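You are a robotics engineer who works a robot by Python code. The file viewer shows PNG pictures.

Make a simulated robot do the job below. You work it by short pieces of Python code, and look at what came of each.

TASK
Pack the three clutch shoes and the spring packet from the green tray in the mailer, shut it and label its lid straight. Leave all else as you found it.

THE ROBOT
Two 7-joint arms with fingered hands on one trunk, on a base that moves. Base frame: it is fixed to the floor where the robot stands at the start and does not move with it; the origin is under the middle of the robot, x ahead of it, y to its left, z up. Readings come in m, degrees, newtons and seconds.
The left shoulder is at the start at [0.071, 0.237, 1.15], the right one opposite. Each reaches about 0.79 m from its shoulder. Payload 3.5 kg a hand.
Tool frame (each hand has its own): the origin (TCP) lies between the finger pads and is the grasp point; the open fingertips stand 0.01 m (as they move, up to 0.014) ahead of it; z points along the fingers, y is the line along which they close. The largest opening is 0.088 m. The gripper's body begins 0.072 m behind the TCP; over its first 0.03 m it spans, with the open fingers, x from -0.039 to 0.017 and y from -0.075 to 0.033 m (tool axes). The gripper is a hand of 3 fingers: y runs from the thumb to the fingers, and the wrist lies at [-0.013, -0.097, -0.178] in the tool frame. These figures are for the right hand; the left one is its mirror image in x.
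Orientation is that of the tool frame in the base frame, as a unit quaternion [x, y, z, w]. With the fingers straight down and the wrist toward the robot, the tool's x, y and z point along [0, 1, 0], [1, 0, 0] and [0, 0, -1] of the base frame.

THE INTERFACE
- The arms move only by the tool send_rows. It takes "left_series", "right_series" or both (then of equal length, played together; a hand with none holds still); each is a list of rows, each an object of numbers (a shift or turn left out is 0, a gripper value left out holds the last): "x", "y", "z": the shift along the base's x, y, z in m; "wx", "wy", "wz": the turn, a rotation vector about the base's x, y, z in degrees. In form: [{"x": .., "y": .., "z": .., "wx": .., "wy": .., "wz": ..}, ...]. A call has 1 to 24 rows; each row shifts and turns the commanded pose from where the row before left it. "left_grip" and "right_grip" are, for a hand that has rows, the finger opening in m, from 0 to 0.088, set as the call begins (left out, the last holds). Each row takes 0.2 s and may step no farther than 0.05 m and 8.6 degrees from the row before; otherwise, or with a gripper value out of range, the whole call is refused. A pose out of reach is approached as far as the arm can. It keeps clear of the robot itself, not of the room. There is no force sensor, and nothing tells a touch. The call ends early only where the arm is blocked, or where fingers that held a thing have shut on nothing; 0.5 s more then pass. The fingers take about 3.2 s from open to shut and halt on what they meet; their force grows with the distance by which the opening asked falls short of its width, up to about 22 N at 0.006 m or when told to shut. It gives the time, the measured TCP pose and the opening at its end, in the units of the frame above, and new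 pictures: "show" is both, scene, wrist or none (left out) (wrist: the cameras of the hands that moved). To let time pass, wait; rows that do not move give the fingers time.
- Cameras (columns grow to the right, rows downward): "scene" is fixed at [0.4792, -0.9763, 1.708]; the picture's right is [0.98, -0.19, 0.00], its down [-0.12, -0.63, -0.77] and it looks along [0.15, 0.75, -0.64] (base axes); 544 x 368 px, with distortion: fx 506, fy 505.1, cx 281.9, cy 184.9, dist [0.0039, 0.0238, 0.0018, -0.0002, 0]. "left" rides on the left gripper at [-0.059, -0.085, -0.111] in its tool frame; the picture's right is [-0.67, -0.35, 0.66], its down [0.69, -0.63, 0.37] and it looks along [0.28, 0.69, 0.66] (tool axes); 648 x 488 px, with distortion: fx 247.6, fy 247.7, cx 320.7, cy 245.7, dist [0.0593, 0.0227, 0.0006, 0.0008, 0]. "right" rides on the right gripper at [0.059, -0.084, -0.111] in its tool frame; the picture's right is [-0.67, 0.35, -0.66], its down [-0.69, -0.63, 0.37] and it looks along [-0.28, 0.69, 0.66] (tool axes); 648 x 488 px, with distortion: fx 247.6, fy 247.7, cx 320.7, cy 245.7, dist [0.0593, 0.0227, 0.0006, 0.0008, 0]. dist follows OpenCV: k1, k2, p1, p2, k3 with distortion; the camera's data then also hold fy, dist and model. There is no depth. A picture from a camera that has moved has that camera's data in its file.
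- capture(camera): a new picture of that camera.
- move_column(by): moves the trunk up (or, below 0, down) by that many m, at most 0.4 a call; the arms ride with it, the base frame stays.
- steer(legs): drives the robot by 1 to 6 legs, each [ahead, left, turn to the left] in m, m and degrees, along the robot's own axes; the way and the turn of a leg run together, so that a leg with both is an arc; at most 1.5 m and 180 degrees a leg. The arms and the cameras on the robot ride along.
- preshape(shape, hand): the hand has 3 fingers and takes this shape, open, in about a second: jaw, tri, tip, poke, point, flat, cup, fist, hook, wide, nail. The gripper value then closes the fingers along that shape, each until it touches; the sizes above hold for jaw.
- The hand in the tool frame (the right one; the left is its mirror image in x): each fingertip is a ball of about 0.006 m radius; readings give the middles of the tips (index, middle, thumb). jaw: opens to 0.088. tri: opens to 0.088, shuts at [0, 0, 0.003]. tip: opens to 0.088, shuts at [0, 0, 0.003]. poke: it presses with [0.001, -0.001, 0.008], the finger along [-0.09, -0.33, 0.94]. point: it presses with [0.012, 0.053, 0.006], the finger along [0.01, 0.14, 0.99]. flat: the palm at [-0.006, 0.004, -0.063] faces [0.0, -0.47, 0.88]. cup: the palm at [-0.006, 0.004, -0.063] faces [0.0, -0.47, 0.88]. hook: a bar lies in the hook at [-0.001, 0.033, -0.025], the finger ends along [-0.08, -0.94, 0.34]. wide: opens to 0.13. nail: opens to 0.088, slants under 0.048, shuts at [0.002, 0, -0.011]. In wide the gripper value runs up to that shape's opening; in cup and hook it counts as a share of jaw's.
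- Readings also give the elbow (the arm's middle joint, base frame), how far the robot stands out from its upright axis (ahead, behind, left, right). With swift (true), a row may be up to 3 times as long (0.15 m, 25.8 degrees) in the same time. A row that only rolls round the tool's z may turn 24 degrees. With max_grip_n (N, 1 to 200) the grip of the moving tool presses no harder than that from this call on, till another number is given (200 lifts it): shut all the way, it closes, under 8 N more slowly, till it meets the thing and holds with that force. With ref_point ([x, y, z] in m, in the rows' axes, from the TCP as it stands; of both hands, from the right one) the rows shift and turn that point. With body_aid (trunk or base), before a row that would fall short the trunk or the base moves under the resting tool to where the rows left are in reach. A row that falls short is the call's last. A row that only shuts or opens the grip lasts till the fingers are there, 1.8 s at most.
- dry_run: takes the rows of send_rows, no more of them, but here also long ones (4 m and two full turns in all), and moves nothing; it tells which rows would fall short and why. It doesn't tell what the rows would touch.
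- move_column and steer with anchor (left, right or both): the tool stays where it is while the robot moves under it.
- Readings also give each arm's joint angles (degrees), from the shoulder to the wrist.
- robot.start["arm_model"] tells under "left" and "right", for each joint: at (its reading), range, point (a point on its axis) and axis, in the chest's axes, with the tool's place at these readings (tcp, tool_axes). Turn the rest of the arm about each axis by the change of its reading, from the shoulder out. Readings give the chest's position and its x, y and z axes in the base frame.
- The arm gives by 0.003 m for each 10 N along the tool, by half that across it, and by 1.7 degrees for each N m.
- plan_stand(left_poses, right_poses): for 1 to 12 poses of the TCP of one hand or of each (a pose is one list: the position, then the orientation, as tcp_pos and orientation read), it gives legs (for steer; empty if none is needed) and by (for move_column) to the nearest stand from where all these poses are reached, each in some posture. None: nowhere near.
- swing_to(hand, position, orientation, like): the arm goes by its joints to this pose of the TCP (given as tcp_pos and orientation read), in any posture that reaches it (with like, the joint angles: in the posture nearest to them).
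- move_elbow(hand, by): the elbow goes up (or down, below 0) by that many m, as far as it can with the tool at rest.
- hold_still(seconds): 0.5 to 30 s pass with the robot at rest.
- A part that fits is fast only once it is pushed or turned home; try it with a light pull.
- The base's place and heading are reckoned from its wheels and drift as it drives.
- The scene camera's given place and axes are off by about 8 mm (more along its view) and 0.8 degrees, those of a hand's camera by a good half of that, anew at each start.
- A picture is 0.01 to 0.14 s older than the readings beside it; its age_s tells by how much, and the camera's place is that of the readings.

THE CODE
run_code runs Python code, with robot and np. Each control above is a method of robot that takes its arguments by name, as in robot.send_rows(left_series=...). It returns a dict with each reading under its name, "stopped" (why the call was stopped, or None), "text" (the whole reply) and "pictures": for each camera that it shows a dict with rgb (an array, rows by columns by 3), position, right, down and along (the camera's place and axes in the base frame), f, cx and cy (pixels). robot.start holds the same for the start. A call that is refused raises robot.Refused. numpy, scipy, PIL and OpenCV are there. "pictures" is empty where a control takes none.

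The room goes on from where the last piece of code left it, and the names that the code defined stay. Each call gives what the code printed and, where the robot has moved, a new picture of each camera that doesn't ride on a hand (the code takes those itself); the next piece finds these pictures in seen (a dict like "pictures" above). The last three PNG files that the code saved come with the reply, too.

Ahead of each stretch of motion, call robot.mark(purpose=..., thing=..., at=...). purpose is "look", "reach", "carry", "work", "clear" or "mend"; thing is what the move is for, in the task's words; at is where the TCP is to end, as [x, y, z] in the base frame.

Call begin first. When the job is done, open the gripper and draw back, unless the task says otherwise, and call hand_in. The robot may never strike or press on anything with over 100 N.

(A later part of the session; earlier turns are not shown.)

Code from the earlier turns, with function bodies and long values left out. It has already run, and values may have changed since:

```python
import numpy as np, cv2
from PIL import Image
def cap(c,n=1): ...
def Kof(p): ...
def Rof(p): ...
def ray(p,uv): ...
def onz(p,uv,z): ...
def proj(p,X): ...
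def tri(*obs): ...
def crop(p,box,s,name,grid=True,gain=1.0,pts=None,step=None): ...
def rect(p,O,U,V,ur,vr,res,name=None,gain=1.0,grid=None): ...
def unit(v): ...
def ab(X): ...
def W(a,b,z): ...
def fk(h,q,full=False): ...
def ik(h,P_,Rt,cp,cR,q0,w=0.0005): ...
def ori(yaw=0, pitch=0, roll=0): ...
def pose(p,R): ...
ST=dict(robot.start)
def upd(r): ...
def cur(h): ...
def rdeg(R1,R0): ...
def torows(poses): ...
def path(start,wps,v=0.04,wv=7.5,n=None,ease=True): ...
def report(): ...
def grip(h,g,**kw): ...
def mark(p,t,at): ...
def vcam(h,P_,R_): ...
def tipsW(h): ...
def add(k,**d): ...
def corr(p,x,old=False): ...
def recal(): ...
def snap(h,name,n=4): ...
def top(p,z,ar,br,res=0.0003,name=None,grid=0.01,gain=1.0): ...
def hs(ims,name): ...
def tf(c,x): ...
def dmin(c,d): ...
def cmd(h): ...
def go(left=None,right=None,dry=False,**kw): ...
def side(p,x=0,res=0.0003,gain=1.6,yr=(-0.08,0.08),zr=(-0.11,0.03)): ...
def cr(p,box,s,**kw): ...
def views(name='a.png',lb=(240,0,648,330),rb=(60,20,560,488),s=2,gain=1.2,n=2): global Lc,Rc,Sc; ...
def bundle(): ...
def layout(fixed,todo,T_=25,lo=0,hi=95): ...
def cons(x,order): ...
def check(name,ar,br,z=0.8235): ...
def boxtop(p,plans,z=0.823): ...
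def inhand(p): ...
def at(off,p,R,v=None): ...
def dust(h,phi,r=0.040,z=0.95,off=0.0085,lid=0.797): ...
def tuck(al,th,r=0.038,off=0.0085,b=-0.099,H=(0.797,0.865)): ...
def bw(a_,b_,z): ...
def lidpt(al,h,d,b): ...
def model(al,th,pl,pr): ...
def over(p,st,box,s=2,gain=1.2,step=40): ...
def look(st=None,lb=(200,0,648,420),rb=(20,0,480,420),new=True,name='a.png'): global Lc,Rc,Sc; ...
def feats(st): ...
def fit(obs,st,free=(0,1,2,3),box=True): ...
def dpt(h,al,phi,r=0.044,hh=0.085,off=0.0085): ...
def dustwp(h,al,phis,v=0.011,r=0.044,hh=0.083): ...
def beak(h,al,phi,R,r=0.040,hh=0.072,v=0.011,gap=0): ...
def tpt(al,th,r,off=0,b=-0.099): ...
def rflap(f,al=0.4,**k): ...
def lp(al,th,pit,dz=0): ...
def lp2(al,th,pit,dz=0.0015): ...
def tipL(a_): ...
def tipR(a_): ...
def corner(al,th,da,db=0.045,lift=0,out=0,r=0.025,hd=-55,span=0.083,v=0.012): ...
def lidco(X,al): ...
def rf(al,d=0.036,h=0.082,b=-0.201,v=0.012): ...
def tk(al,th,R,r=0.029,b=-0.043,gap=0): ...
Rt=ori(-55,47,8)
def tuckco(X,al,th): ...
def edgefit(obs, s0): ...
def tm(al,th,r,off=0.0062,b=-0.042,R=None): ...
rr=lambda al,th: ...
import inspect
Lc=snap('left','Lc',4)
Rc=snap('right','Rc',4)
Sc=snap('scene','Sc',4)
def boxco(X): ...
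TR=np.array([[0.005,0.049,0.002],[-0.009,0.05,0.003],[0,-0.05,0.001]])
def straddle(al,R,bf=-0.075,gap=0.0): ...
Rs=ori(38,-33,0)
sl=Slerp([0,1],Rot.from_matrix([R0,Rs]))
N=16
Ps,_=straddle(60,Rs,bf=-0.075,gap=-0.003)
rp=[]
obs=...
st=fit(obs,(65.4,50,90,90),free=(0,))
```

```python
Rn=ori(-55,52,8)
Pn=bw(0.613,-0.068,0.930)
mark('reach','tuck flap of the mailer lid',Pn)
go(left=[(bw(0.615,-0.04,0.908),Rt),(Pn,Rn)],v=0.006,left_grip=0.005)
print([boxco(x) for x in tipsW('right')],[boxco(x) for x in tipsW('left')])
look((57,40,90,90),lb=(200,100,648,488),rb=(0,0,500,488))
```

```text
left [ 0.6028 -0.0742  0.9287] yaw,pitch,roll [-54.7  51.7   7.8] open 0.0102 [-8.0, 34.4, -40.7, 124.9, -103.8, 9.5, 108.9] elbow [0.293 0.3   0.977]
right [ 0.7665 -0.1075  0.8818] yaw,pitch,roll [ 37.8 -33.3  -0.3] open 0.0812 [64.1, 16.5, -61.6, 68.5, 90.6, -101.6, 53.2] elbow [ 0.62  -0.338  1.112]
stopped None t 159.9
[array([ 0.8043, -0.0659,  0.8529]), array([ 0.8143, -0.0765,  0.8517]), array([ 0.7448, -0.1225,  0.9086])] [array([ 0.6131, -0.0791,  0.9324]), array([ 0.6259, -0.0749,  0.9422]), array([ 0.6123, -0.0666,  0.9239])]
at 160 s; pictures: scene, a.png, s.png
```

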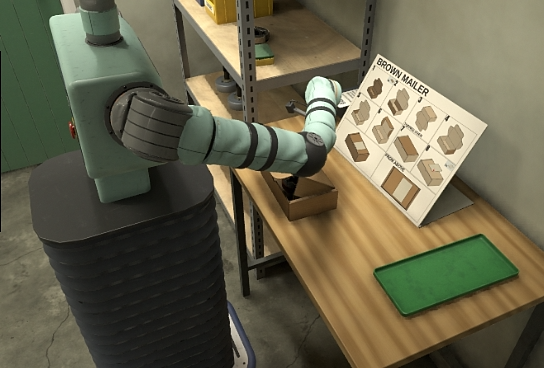

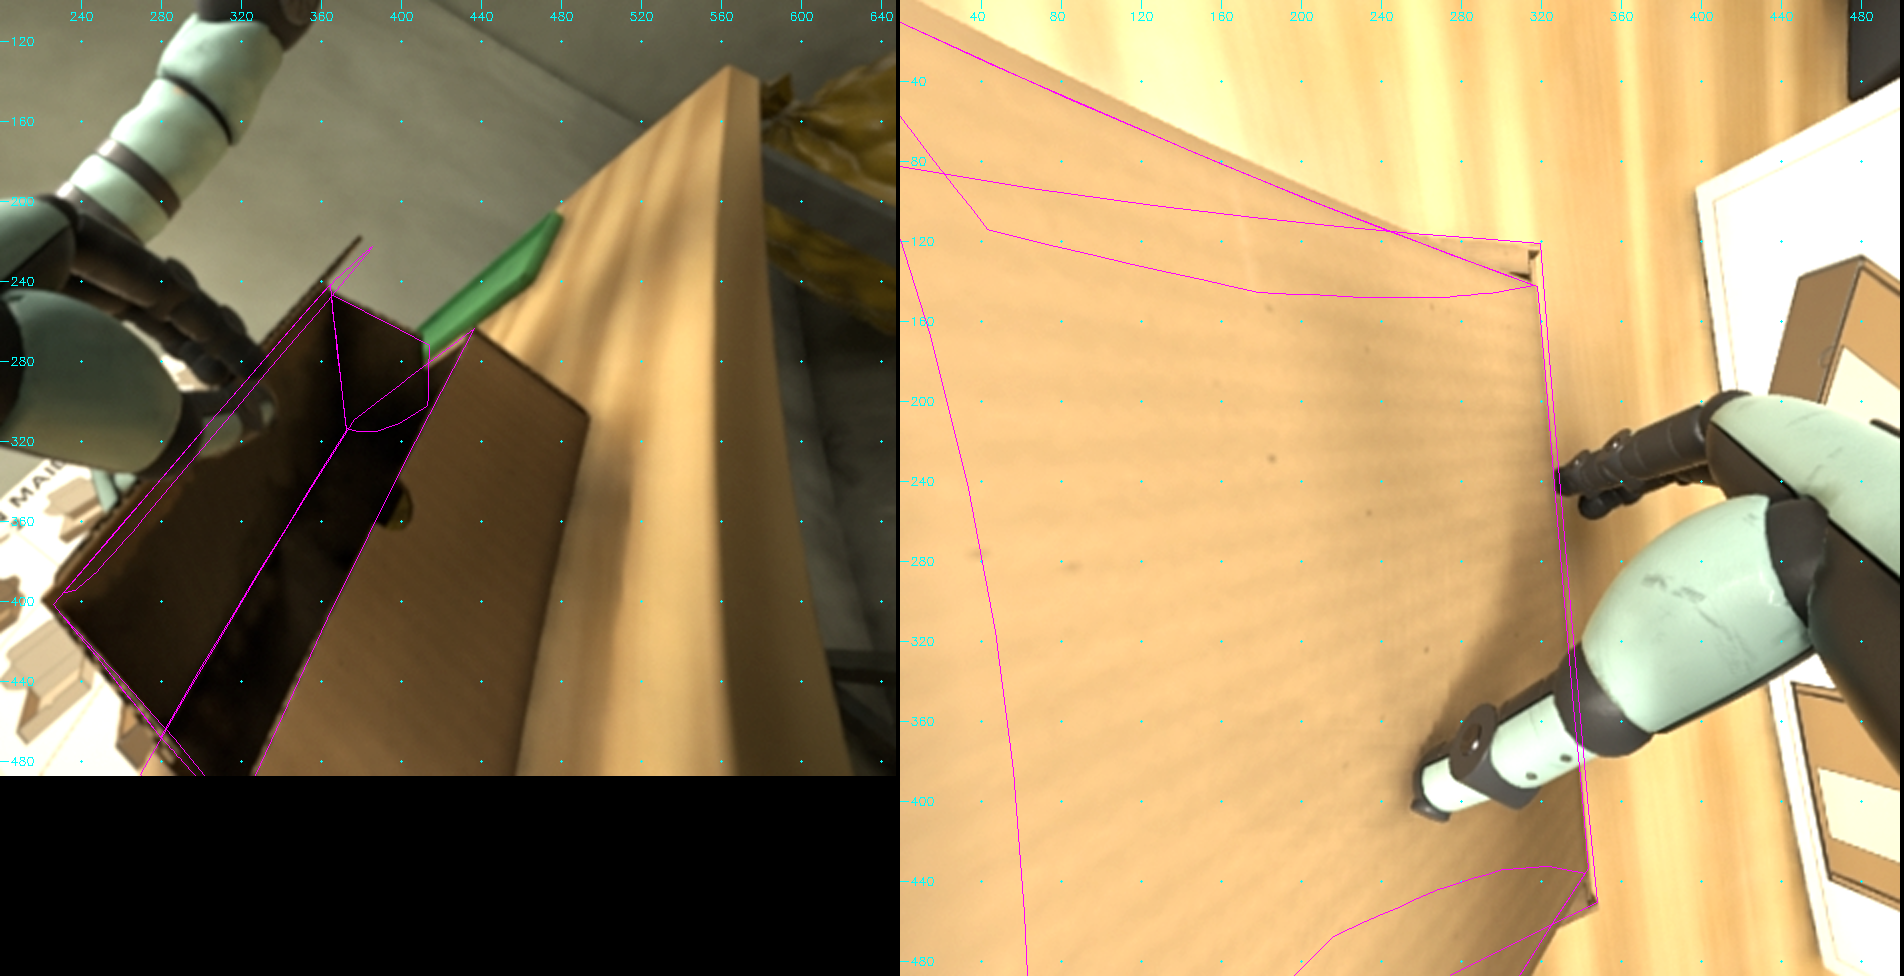

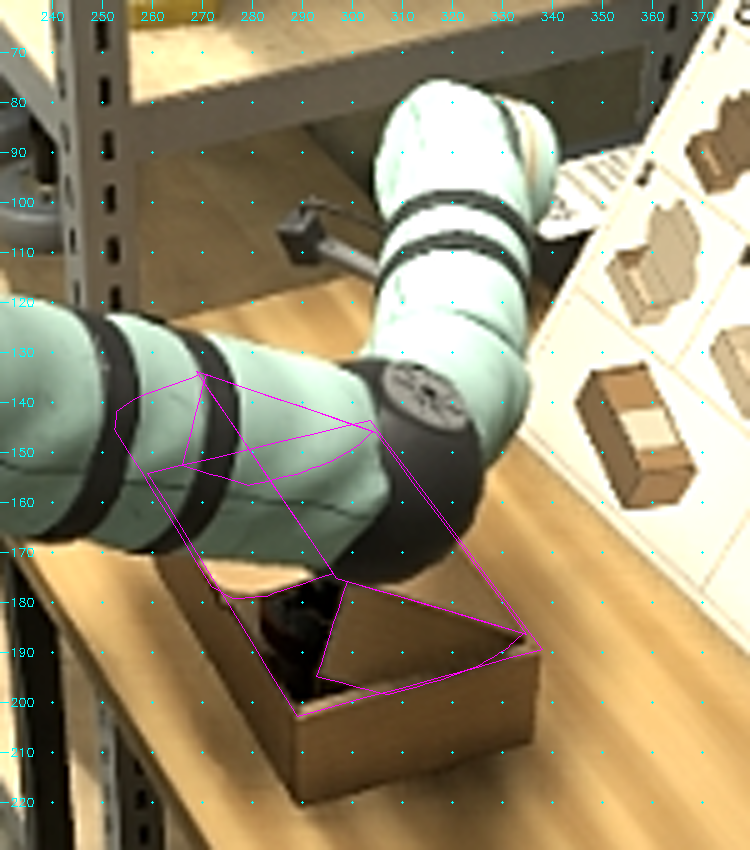

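```python
print(ST['left_fingertips'])
TL=np.array(ST['left_fingertips'])
def notch(al,th,R,b=-0.070,rmin=0.036):
    for r in np.arange(0.058,rmin-1e-6,-0.0002):
        P=tpt(al,th,r,0.0073,b)-R@TL[1]
        c=[tuckco(P+R@TL[i],al,th) for i in (0,2)]
        d=min(np.hypot(max(x[0]-0.056,0),max(abs(x[1])-0.0015,0)) for x in c)
        if d<0.0058: break
    return (P,R),r
pp=[];rm=1
for al,th in [(56.5,36),(57.5,40),(58,46),(58.5,52),(58.5,58),(58.5,64),(58.5,70),(58.5,76),(58.5,82)]:
    w,r=notch(al,th,Rn);pp.append(w);print(al,th,round(r,4),boxco(w[0]))
mark('work','tuck flap of the mailer lid',pp[-1][0])
go(left=pp,raw=True)
print([boxco(x) for x in tipsW('right')],[boxco(x) for x in tipsW('left')],ST['left_fingertips'])
look((58.5,82,90,90),lb=(200,100,648,488),rb=(0,0,500,488))
```

```text
[[-0.0054, 0.0085, 0.0036], [0.0086, 0.0176, 0.0022], [0.0004, -0.0052, 0.0013]]
56.5 36 0.0484 [ 0.6282 -0.0641  0.9278]
57.5 40 0.0476 [ 0.6275 -0.0641  0.9217]
58 46 0.0468 [ 0.6279 -0.0641  0.9155]
58.5 52 0.046 [ 0.6289 -0.0641  0.9095]
58.5 58 0.0452 [ 0.6308 -0.0641  0.9052]
58.5 64 0.0436 [ 0.6338 -0.0641  0.9015]
58.5 70 0.0398 [ 0.6388 -0.0641  0.8997]
58.5 76 0.0388 [ 0.6417 -0.0641  0.8968]
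58.5 82 0.0368 [ 0.6455 -0.0641  0.8951]
left [ 0.6334 -0.0704  0.8949] yaw,pitch,roll [-54.8  51.9   7.8] open 0.0058 [-6.9, 27.8, -35.8, 114.2, -79.1, 17.9, 78.0] elbow [0.295 0.273 0.965]
right [ 0.7698 -0.1064  0.8849] yaw,pitch,roll [ 38.1 -33.8  -0.2] open 0.0816 [64.7, 16.3, -61.4, 67.6, 91.5, -102.3, 52.7] elbow [ 0.62  -0.336  1.112]
stopped None t 162.6
[array([ 0.8088, -0.0619,  0.8549]), array([ 0.8172, -0.0752,  0.8545]), array([ 0.7506, -0.1228,  0.9121])] [array([ 0.6436, -0.0735,  0.8983]), array([ 0.654 , -0.0643,  0.9   ]), array([ 0.6415, -0.0589,  0.8862])] [[-0.0051, 0.008, 0.0036], [0.0089, 0.0073, 0.003], [0.0005, -0.0101, 0.0015]]
at 163 s; pictures: scene, a.png, s.png
```

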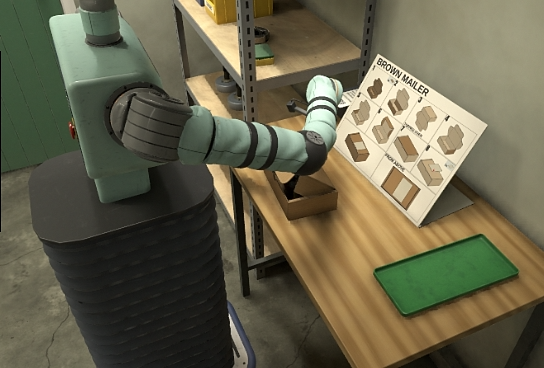

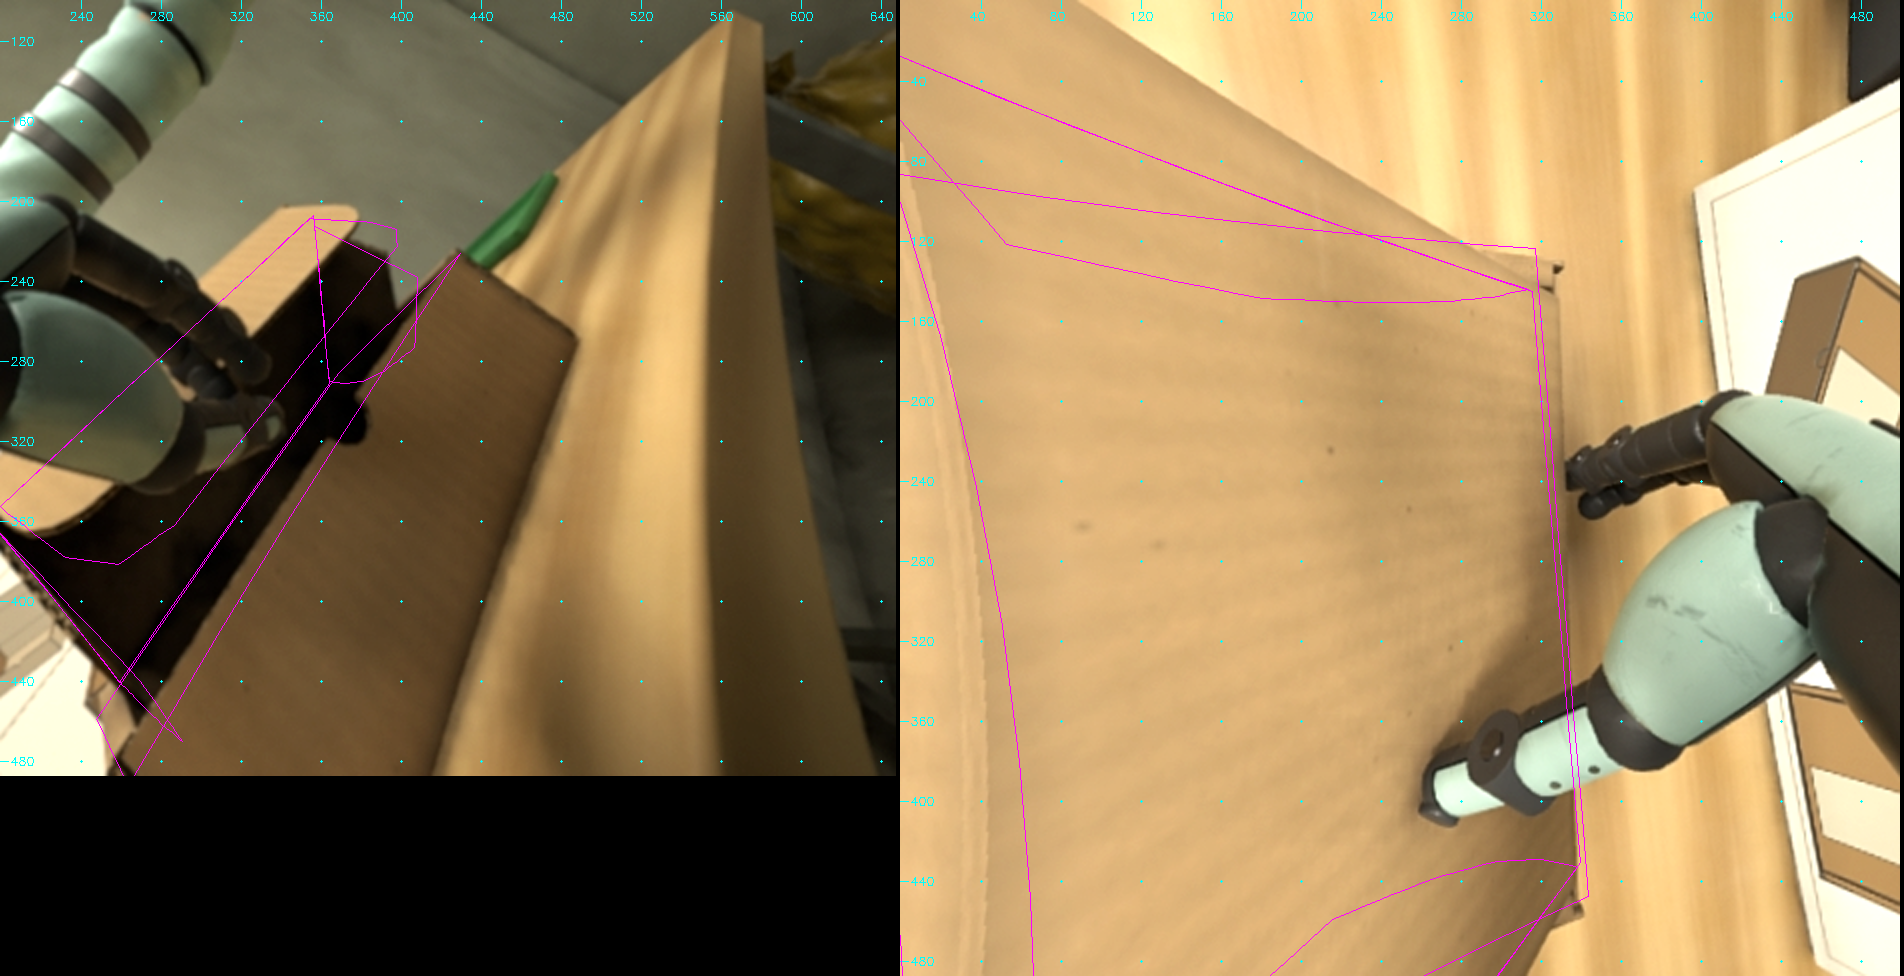

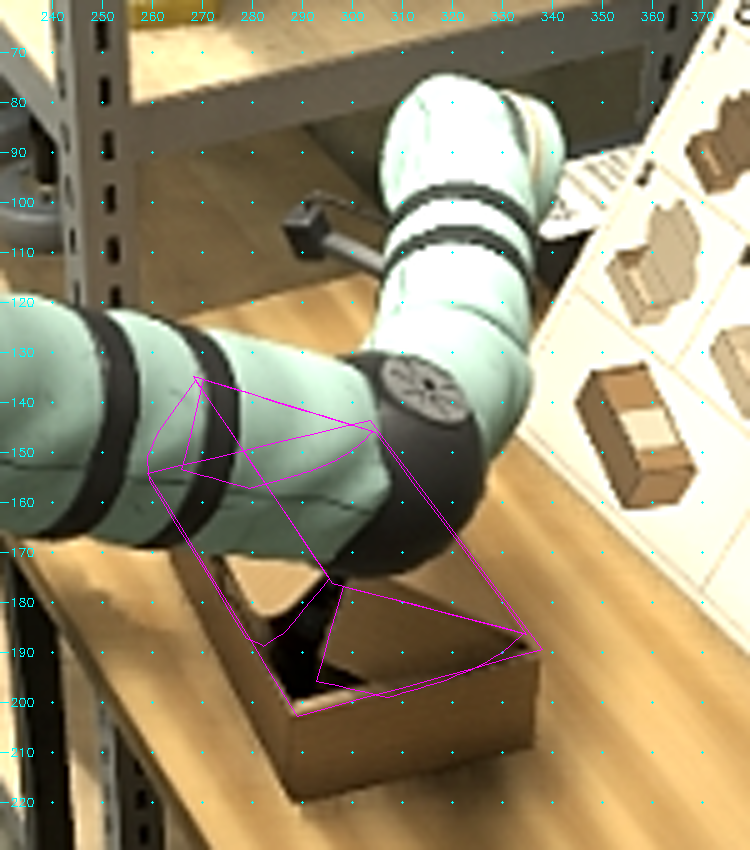

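```python
print(ST['chest position'],ST['right_fingertips'],cmd('right')[0],cur('right')[0],cmd('left')[0],cur('left')[0])
Lc=snap('left','Lc',4)
im=np.clip((Lc['rgb']/255.)**0.55*255,0,255).astype(np.uint8)
Image.fromarray(im).resize((1620,1220),Image.LANCZOS).save('l.png')
Image.fromarray(Sc['rgb'].astype(np.uint8)).crop((230,140,360,235)).resize((1300,950),Image.LANCZOS).save('s.png')
```

```text
[0.3065, -0.0264, 1.2377] [[0.0067, 0.0517, 0.0014], [-0.0089, 0.0501, 0.0031], [-0.002, -0.0498, 0.0006]] [0.7722 0.0686 0.8821] [0.774  0.0695 0.8849] [0.6354 0.0738 0.8951] [0.633  0.0739 0.8949]
at 163 s; pictures: scene, l.png, s.png
```

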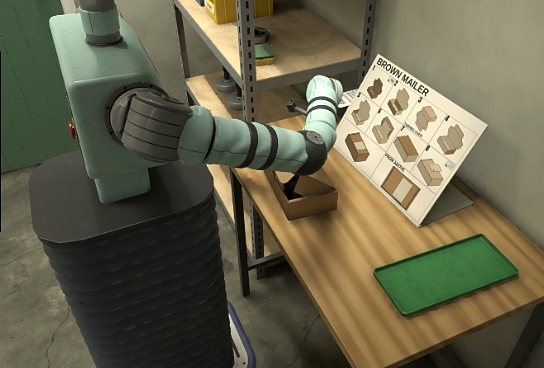

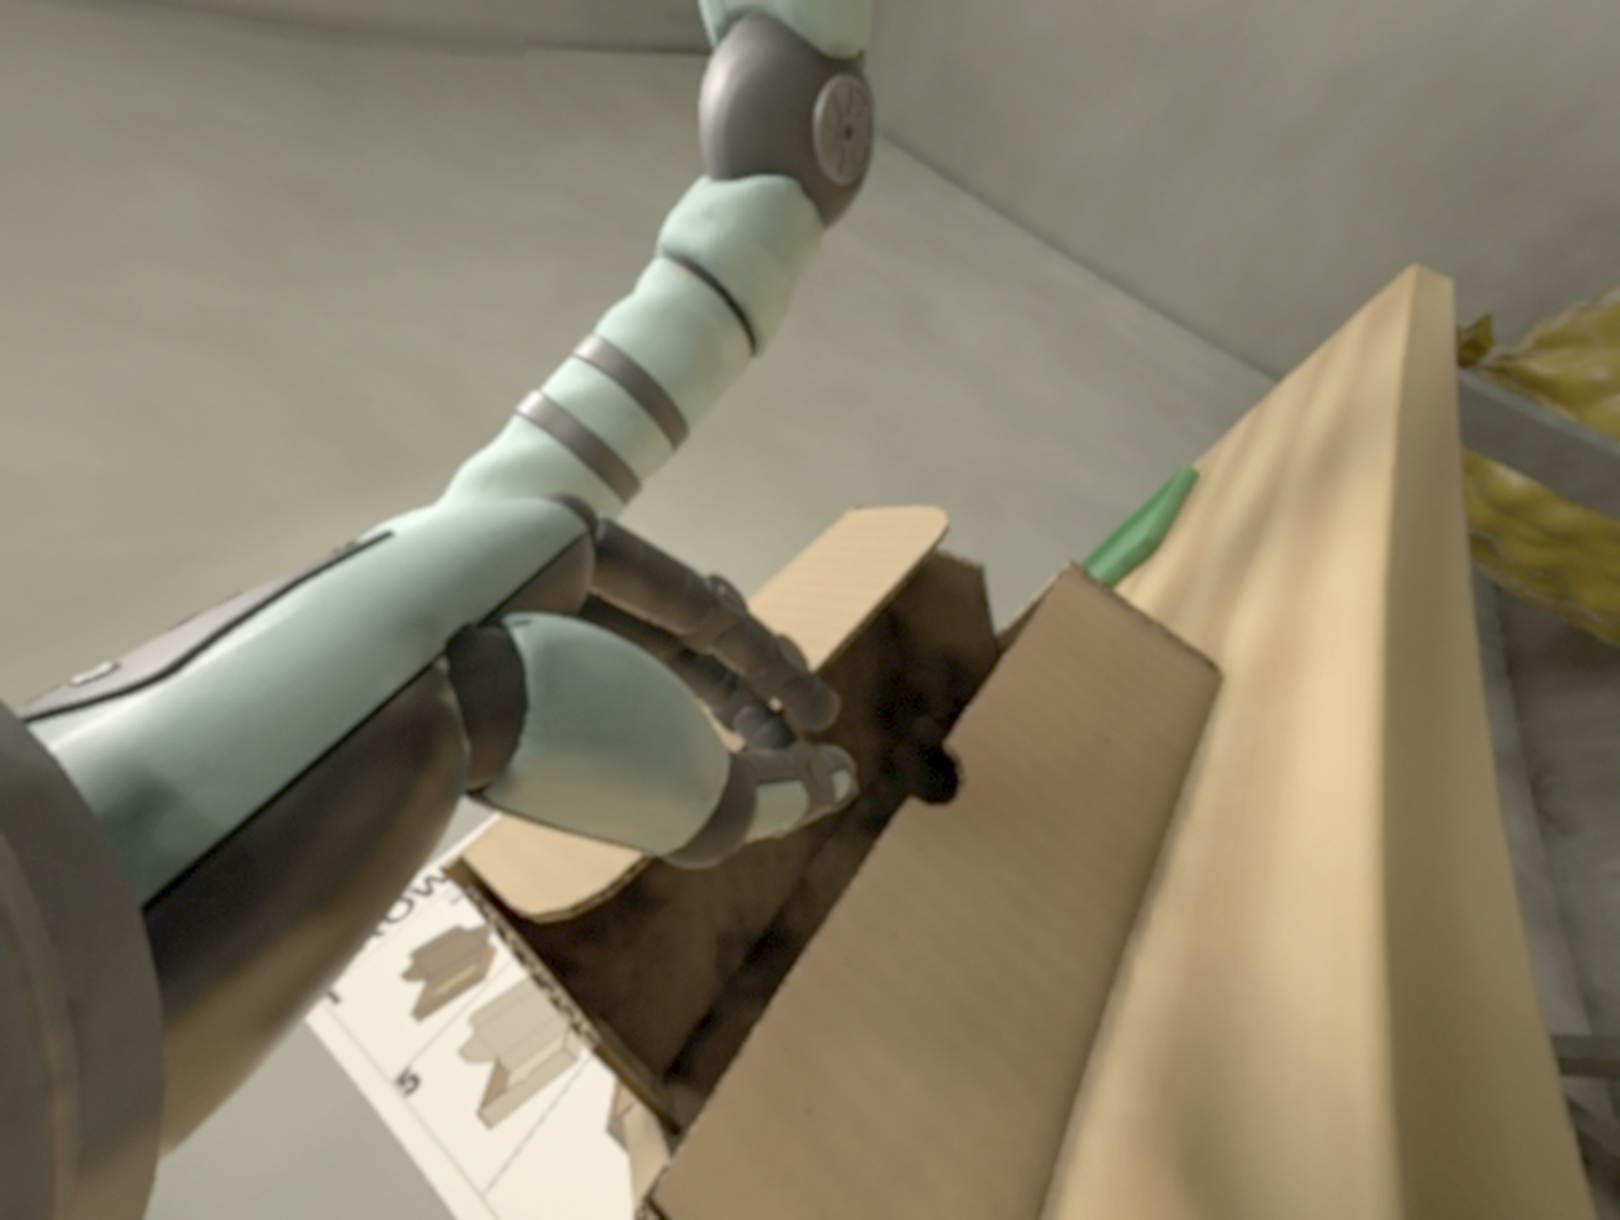

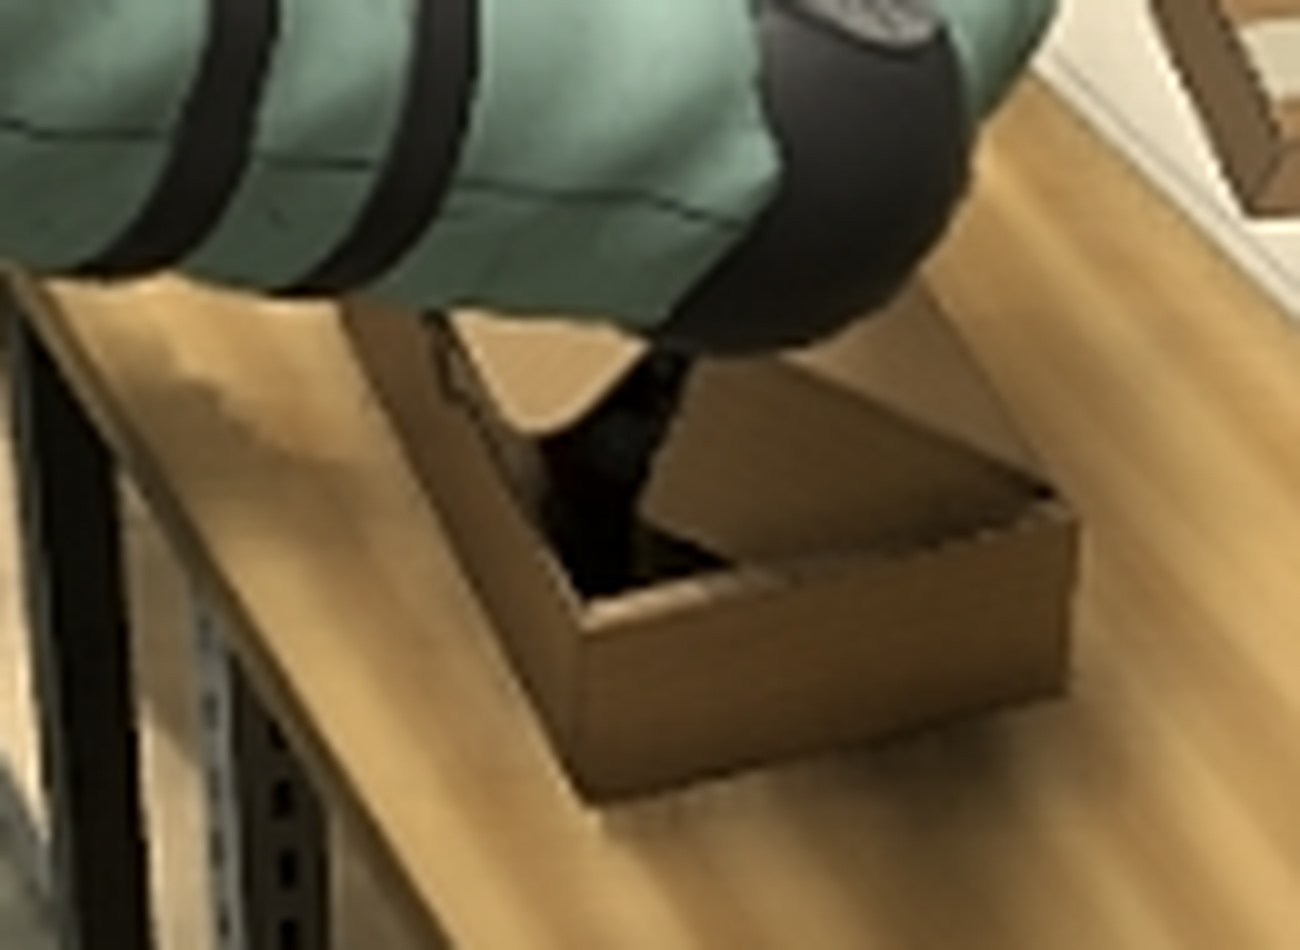

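```python
obs=[(Sc,'FR',(288.2,203)),(Sc,'BR',(337.7,191.3)),(Sc,'FRb',(289,220.2)),(Sc,'BRb',(336.5,208.7)),
(Lc,'FR',(428.5,224.7)),(Lc,'FRb',(489,269)),(Lc,'FL',(257,480)),(Rc,'BL',(331,130)),(Rc,'BR',(342,457)),(Lc,'lidR',(340,203.5)),(Lc,'lidL',(178,348))]
st=fit(obs,(50,80,90,90),free=(0,))
def thfit(p,uvs,al):
    def f(th):
        X=np.array([tpt(al,th,0.056,0.0015,b) for b in np.linspace(-0.03,-0.17,300)]);u=proj(p,X)
        return [np.linalg.norm(u-x,axis=1).min() for x in uvs]
    ths=np.arange(30,135,0.5);e=[np.sum(np.square(f(t))) for t in ths];t=ths[int(np.argmin(e))];print('theta',t,np.round(f(t),1));return t
th=thfit(Lc,[(326,268),(360,233),(298,297),(256,342)],st[0])
st=(st[0],th,90,90)
print([boxco(x) for x in tipsW('right')],[boxco(x) for x in tipsW('left')],[tuckco(x,st[0],th) for x in tipsW('left')],boxco(tpt(st[0],th,0.056)))
look(st,lb=(150,100,600,488),rb=(0,0,500,488),new=False)
```

```text
box shift [-0.0075 -0.0119] turn -5.2 lid,tuck,L,R [49. 80. 90. 90.] res [ 0.6  0.8  1.   0.1  2.2  2.6 12.6  3.   1.5  1.6  1.9]
theta 89.0 [0.3 1.3 0.6 1. ]
[array([ 0.8029, -0.0567,  0.8549]), array([ 0.8119, -0.0696,  0.8545]), array([ 0.7477, -0.1204,  0.9121])] [array([ 0.6384, -0.0764,  0.8983]), array([ 0.6484, -0.0667,  0.9   ]), array([ 0.6357, -0.0619,  0.8862])] [array([ 0.0796,  0.0114, -0.0764]), array([ 0.0716,  0.0052, -0.0667]), array([ 0.0904,  0.0054, -0.0619])] [ 0.6627 -0.099   0.9081]
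at 163 s; pictures: a.png, s.png
```

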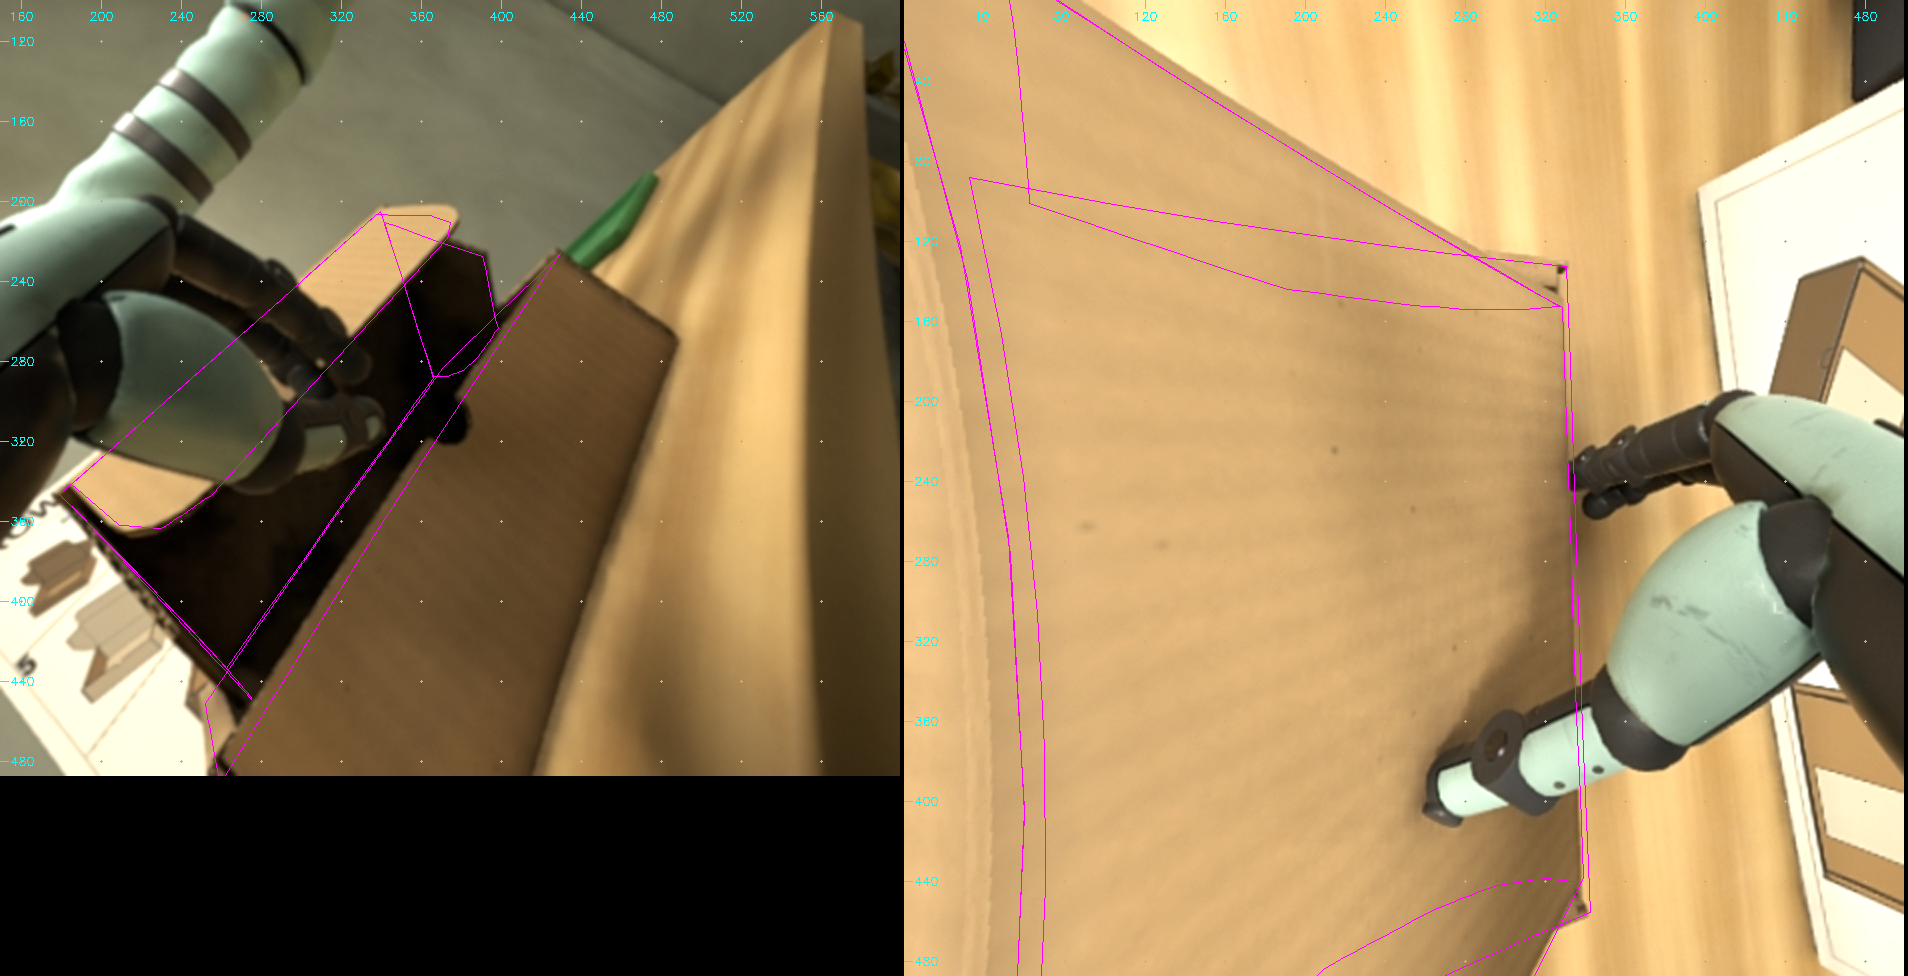

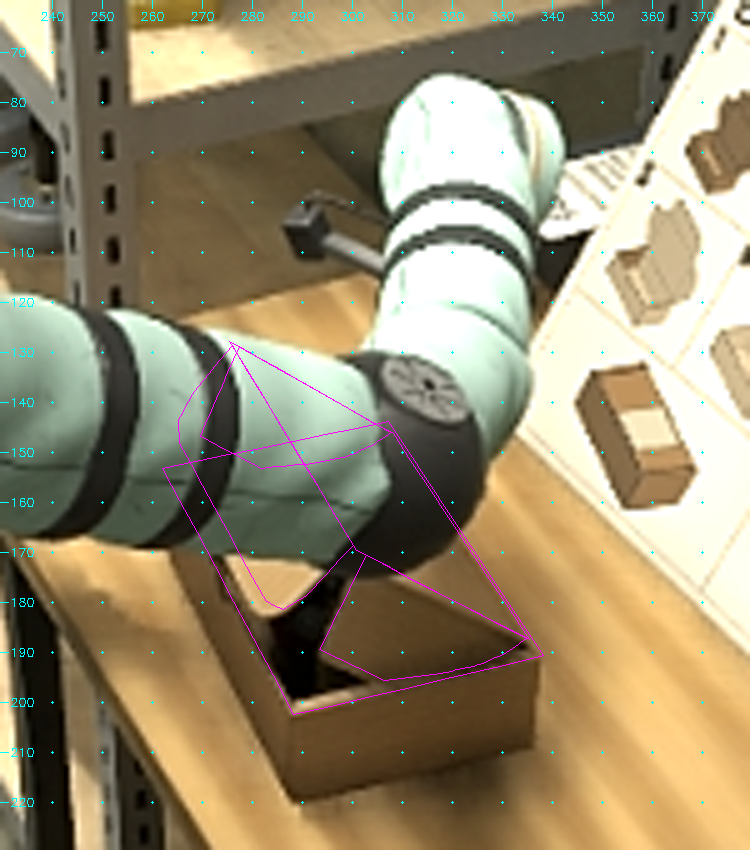

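```python
def dbox(a,b,z): return bw(a,b,z)-bw(0,0,0)
Pl,Rl=cmd('left');Pr,Rr=cmd('right')
lp=[(Pl+dbox(0.019*u**1.5,-0.012*u,-0.004*u**2),Rl) for u in np.linspace(0,1,7)[1:]]
rp=[(Pr+dbox(0,0,-0.015*u**0.8),Rr) for u in np.linspace(0,1,7)[1:]]
mark('work','tuck flap of the mailer lid',lp[-1][0])
go(left=lp,right=rp,raw=True)
print([boxco(x) for x in tipsW('right')],[boxco(x) for x in tipsW('left')],ST['left_fingertips'],ST['right_fingertips'])
print(cur('right')[0]-cmd('right')[0],cur('left')[0]-cmd('left')[0])
look((60,104,90,90),lb=(150,100,600,488),rb=(0,0,500,488))
```

```text
left [ 0.6513 -0.0826  0.8891] yaw,pitch,roll [-54.8  51.7   7.6] open 0.0059 [-3.2, 26.0, -37.1, 110.4, -79.5, 16.7, 79.7] elbow [0.319 0.261 0.96 ]
right [ 0.7708 -0.1056  0.8748] yaw,pitch,roll [ 38.6 -34.5   0.1] open 0.0823 [64.4, 14.8, -61.5, 64.2, 90.9, -101.3, 50.1] elbow [ 0.622 -0.331  1.109]
stopped None t 164.4
[array([ 0.8029, -0.0581,  0.8445]), array([ 0.8123, -0.0686,  0.8439]), array([ 0.7466, -0.1228,  0.9096])] [array([ 0.6573, -0.0869,  0.8924]), array([ 0.6652, -0.0744,  0.8936]), array([ 0.6546, -0.0725,  0.8804])] [[-0.0051, 0.008, 0.0036], [0.009, 0.0047, 0.0005], [0.0005, -0.0101, 0.0015]] [[0.0052, 0.0501, 0.0023], [-0.0089, 0.0501, 0.0031], [-0.0025, -0.0572, -0.0029]]
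[0.0022 0.0014 0.0079] [-0.0028  0.0017 -0.0018]
at 164 s; pictures: scene, a.png, s.png
```

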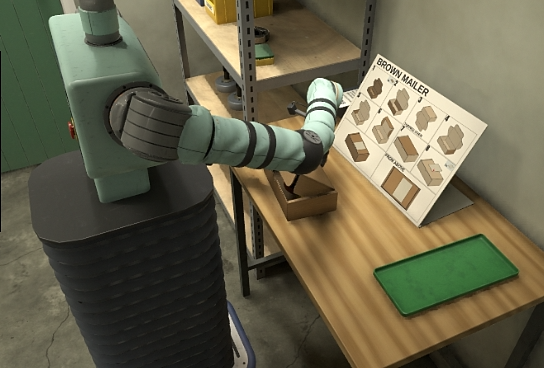

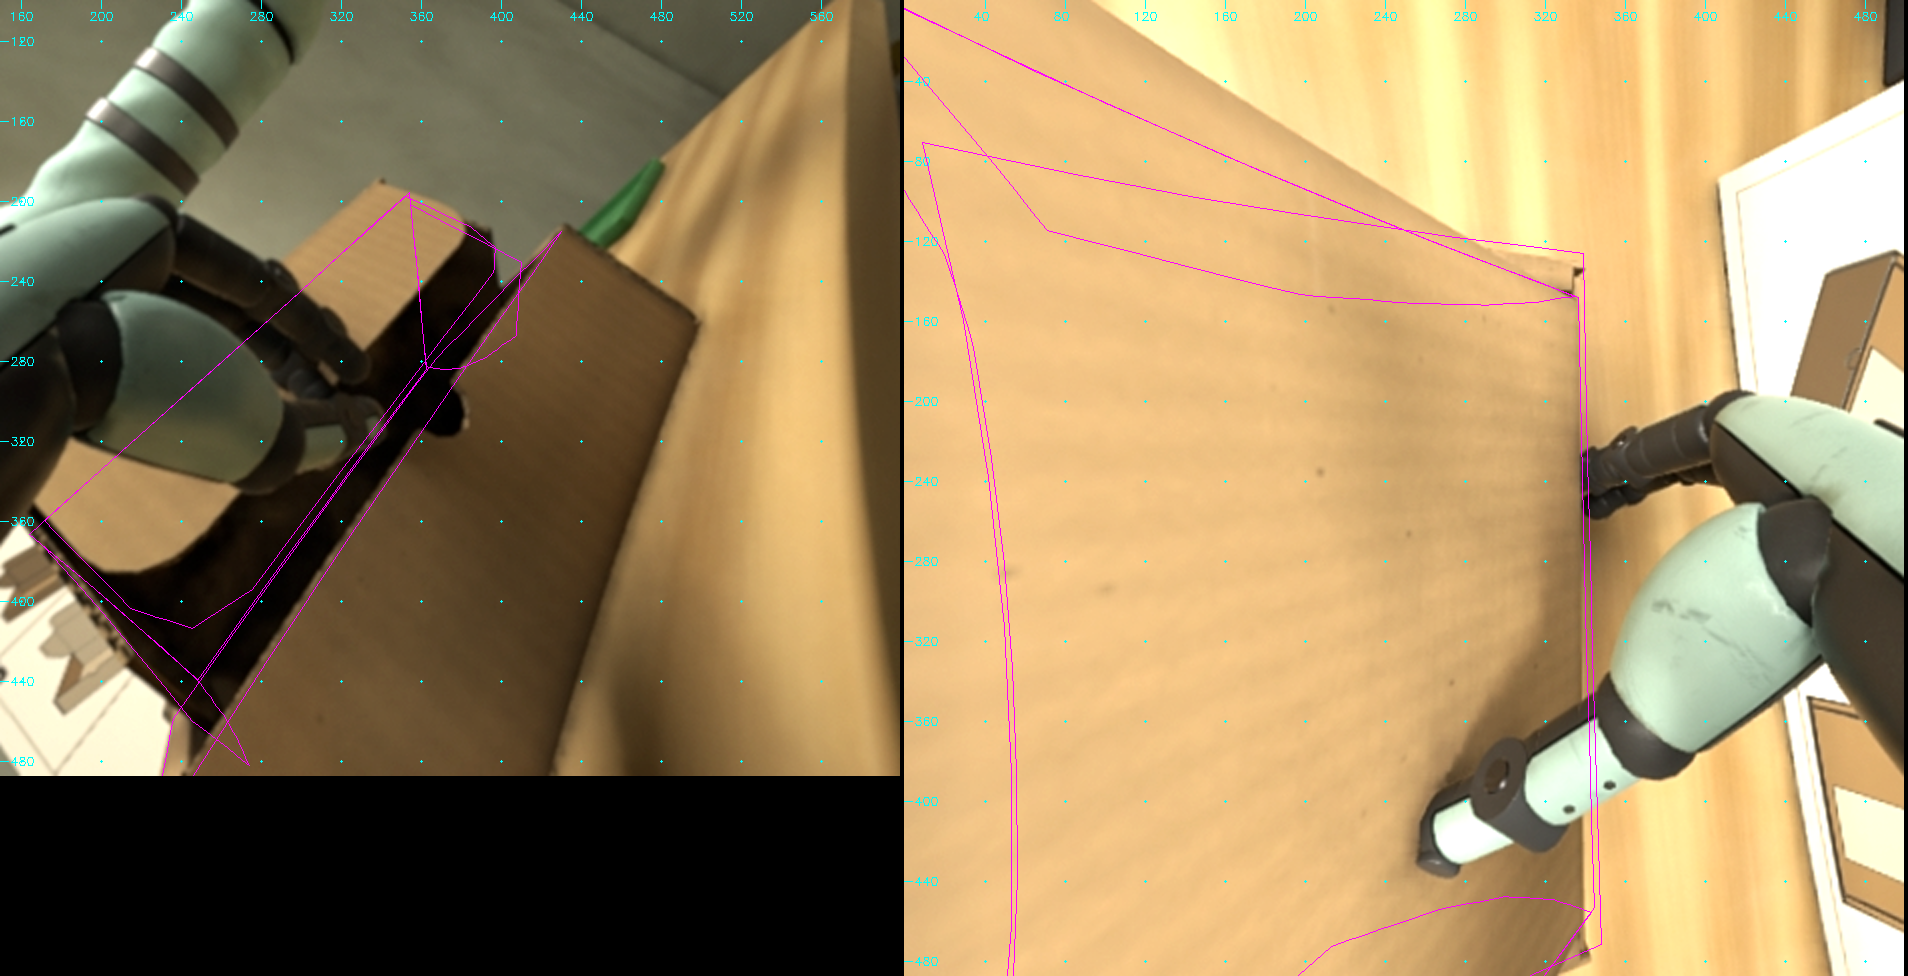

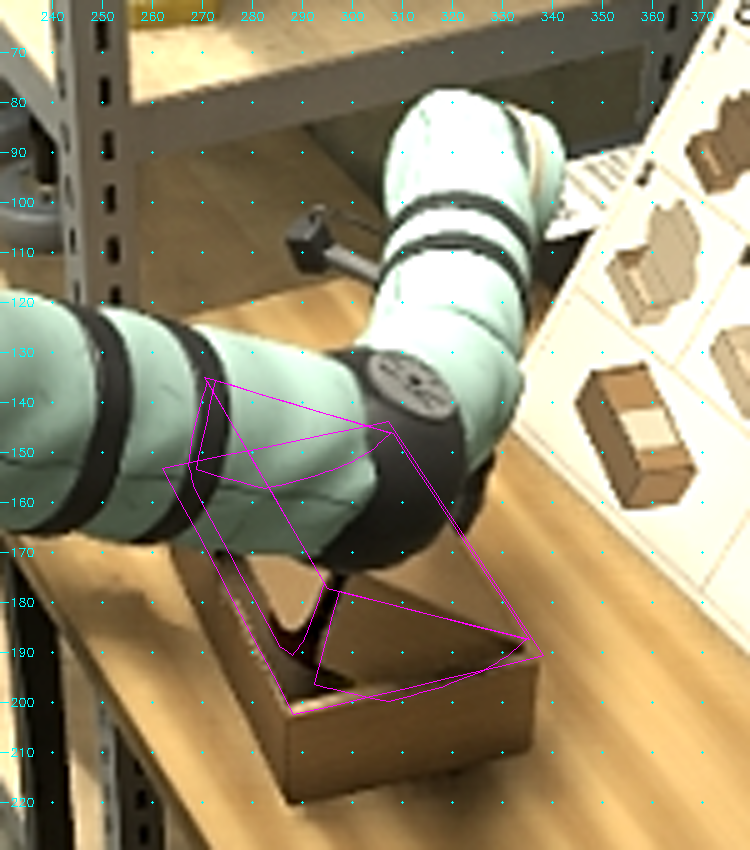

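```python
obs=[(Sc,'FR',(287.6,203)),(Sc,'BR',(337.3,191.3)),(Sc,'FRb',(288.5,220.2)),(Sc,'BRb',(336,209)),
(Lc,'FR',(432,212)),(Lc,'FRb',(499,260)),(Rc,'BL',(339,131)),(Rc,'BR',(342,481)),(Lc,'lidR',(338,190))]
st=fit(obs,(52,80,90,90),free=(0,))
th=thfit(Lc,[(335,283),(365,246),(268,352)],st[0])
st=(st[0],th,90,90)
print([boxco(x) for x in tipsW('right')],[boxco(x) for x in tipsW('left')],[tuckco(x,st[0],th) for x in tipsW('left')],boxco(tpt(st[0],th,0.056)))
look(st,lb=(150,100,600,488),rb=(0,0,500,488),new=False)
im=np.clip((Lc['rgb']/255.)**0.55*255,0,255).astype(np.uint8)
Image.fromarray(im).crop((120,150,520,488)).resize((1400,1183),Image.LANCZOS).save('l.png')
```

```text
box shift [-0.0095 -0.0137] turn -6.1 lid,tuck,L,R [50.3 80.  90.  90. ] res [0.6 0.4 1.8 0.8 1.4 2.7 0.7 2.4 0.6]
theta 127.5 [2.8 1.3 3.4]
[array([ 0.804 , -0.0549,  0.8445]), array([ 0.8136, -0.0653,  0.8439]), array([ 0.7487, -0.1206,  0.9096])] [array([ 0.659 , -0.0862,  0.8924]), array([ 0.6666, -0.0735,  0.8936]), array([ 0.6559, -0.0717,  0.8804])] [array([ 0.0565,  0.0372, -0.0862]), array([ 0.055 ,  0.0296, -0.0735]), array([ 0.0687,  0.0397, -0.0717])] [ 0.6961 -0.099   0.8915]
at 164 s; pictures: a.png, s.png, l.png
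```

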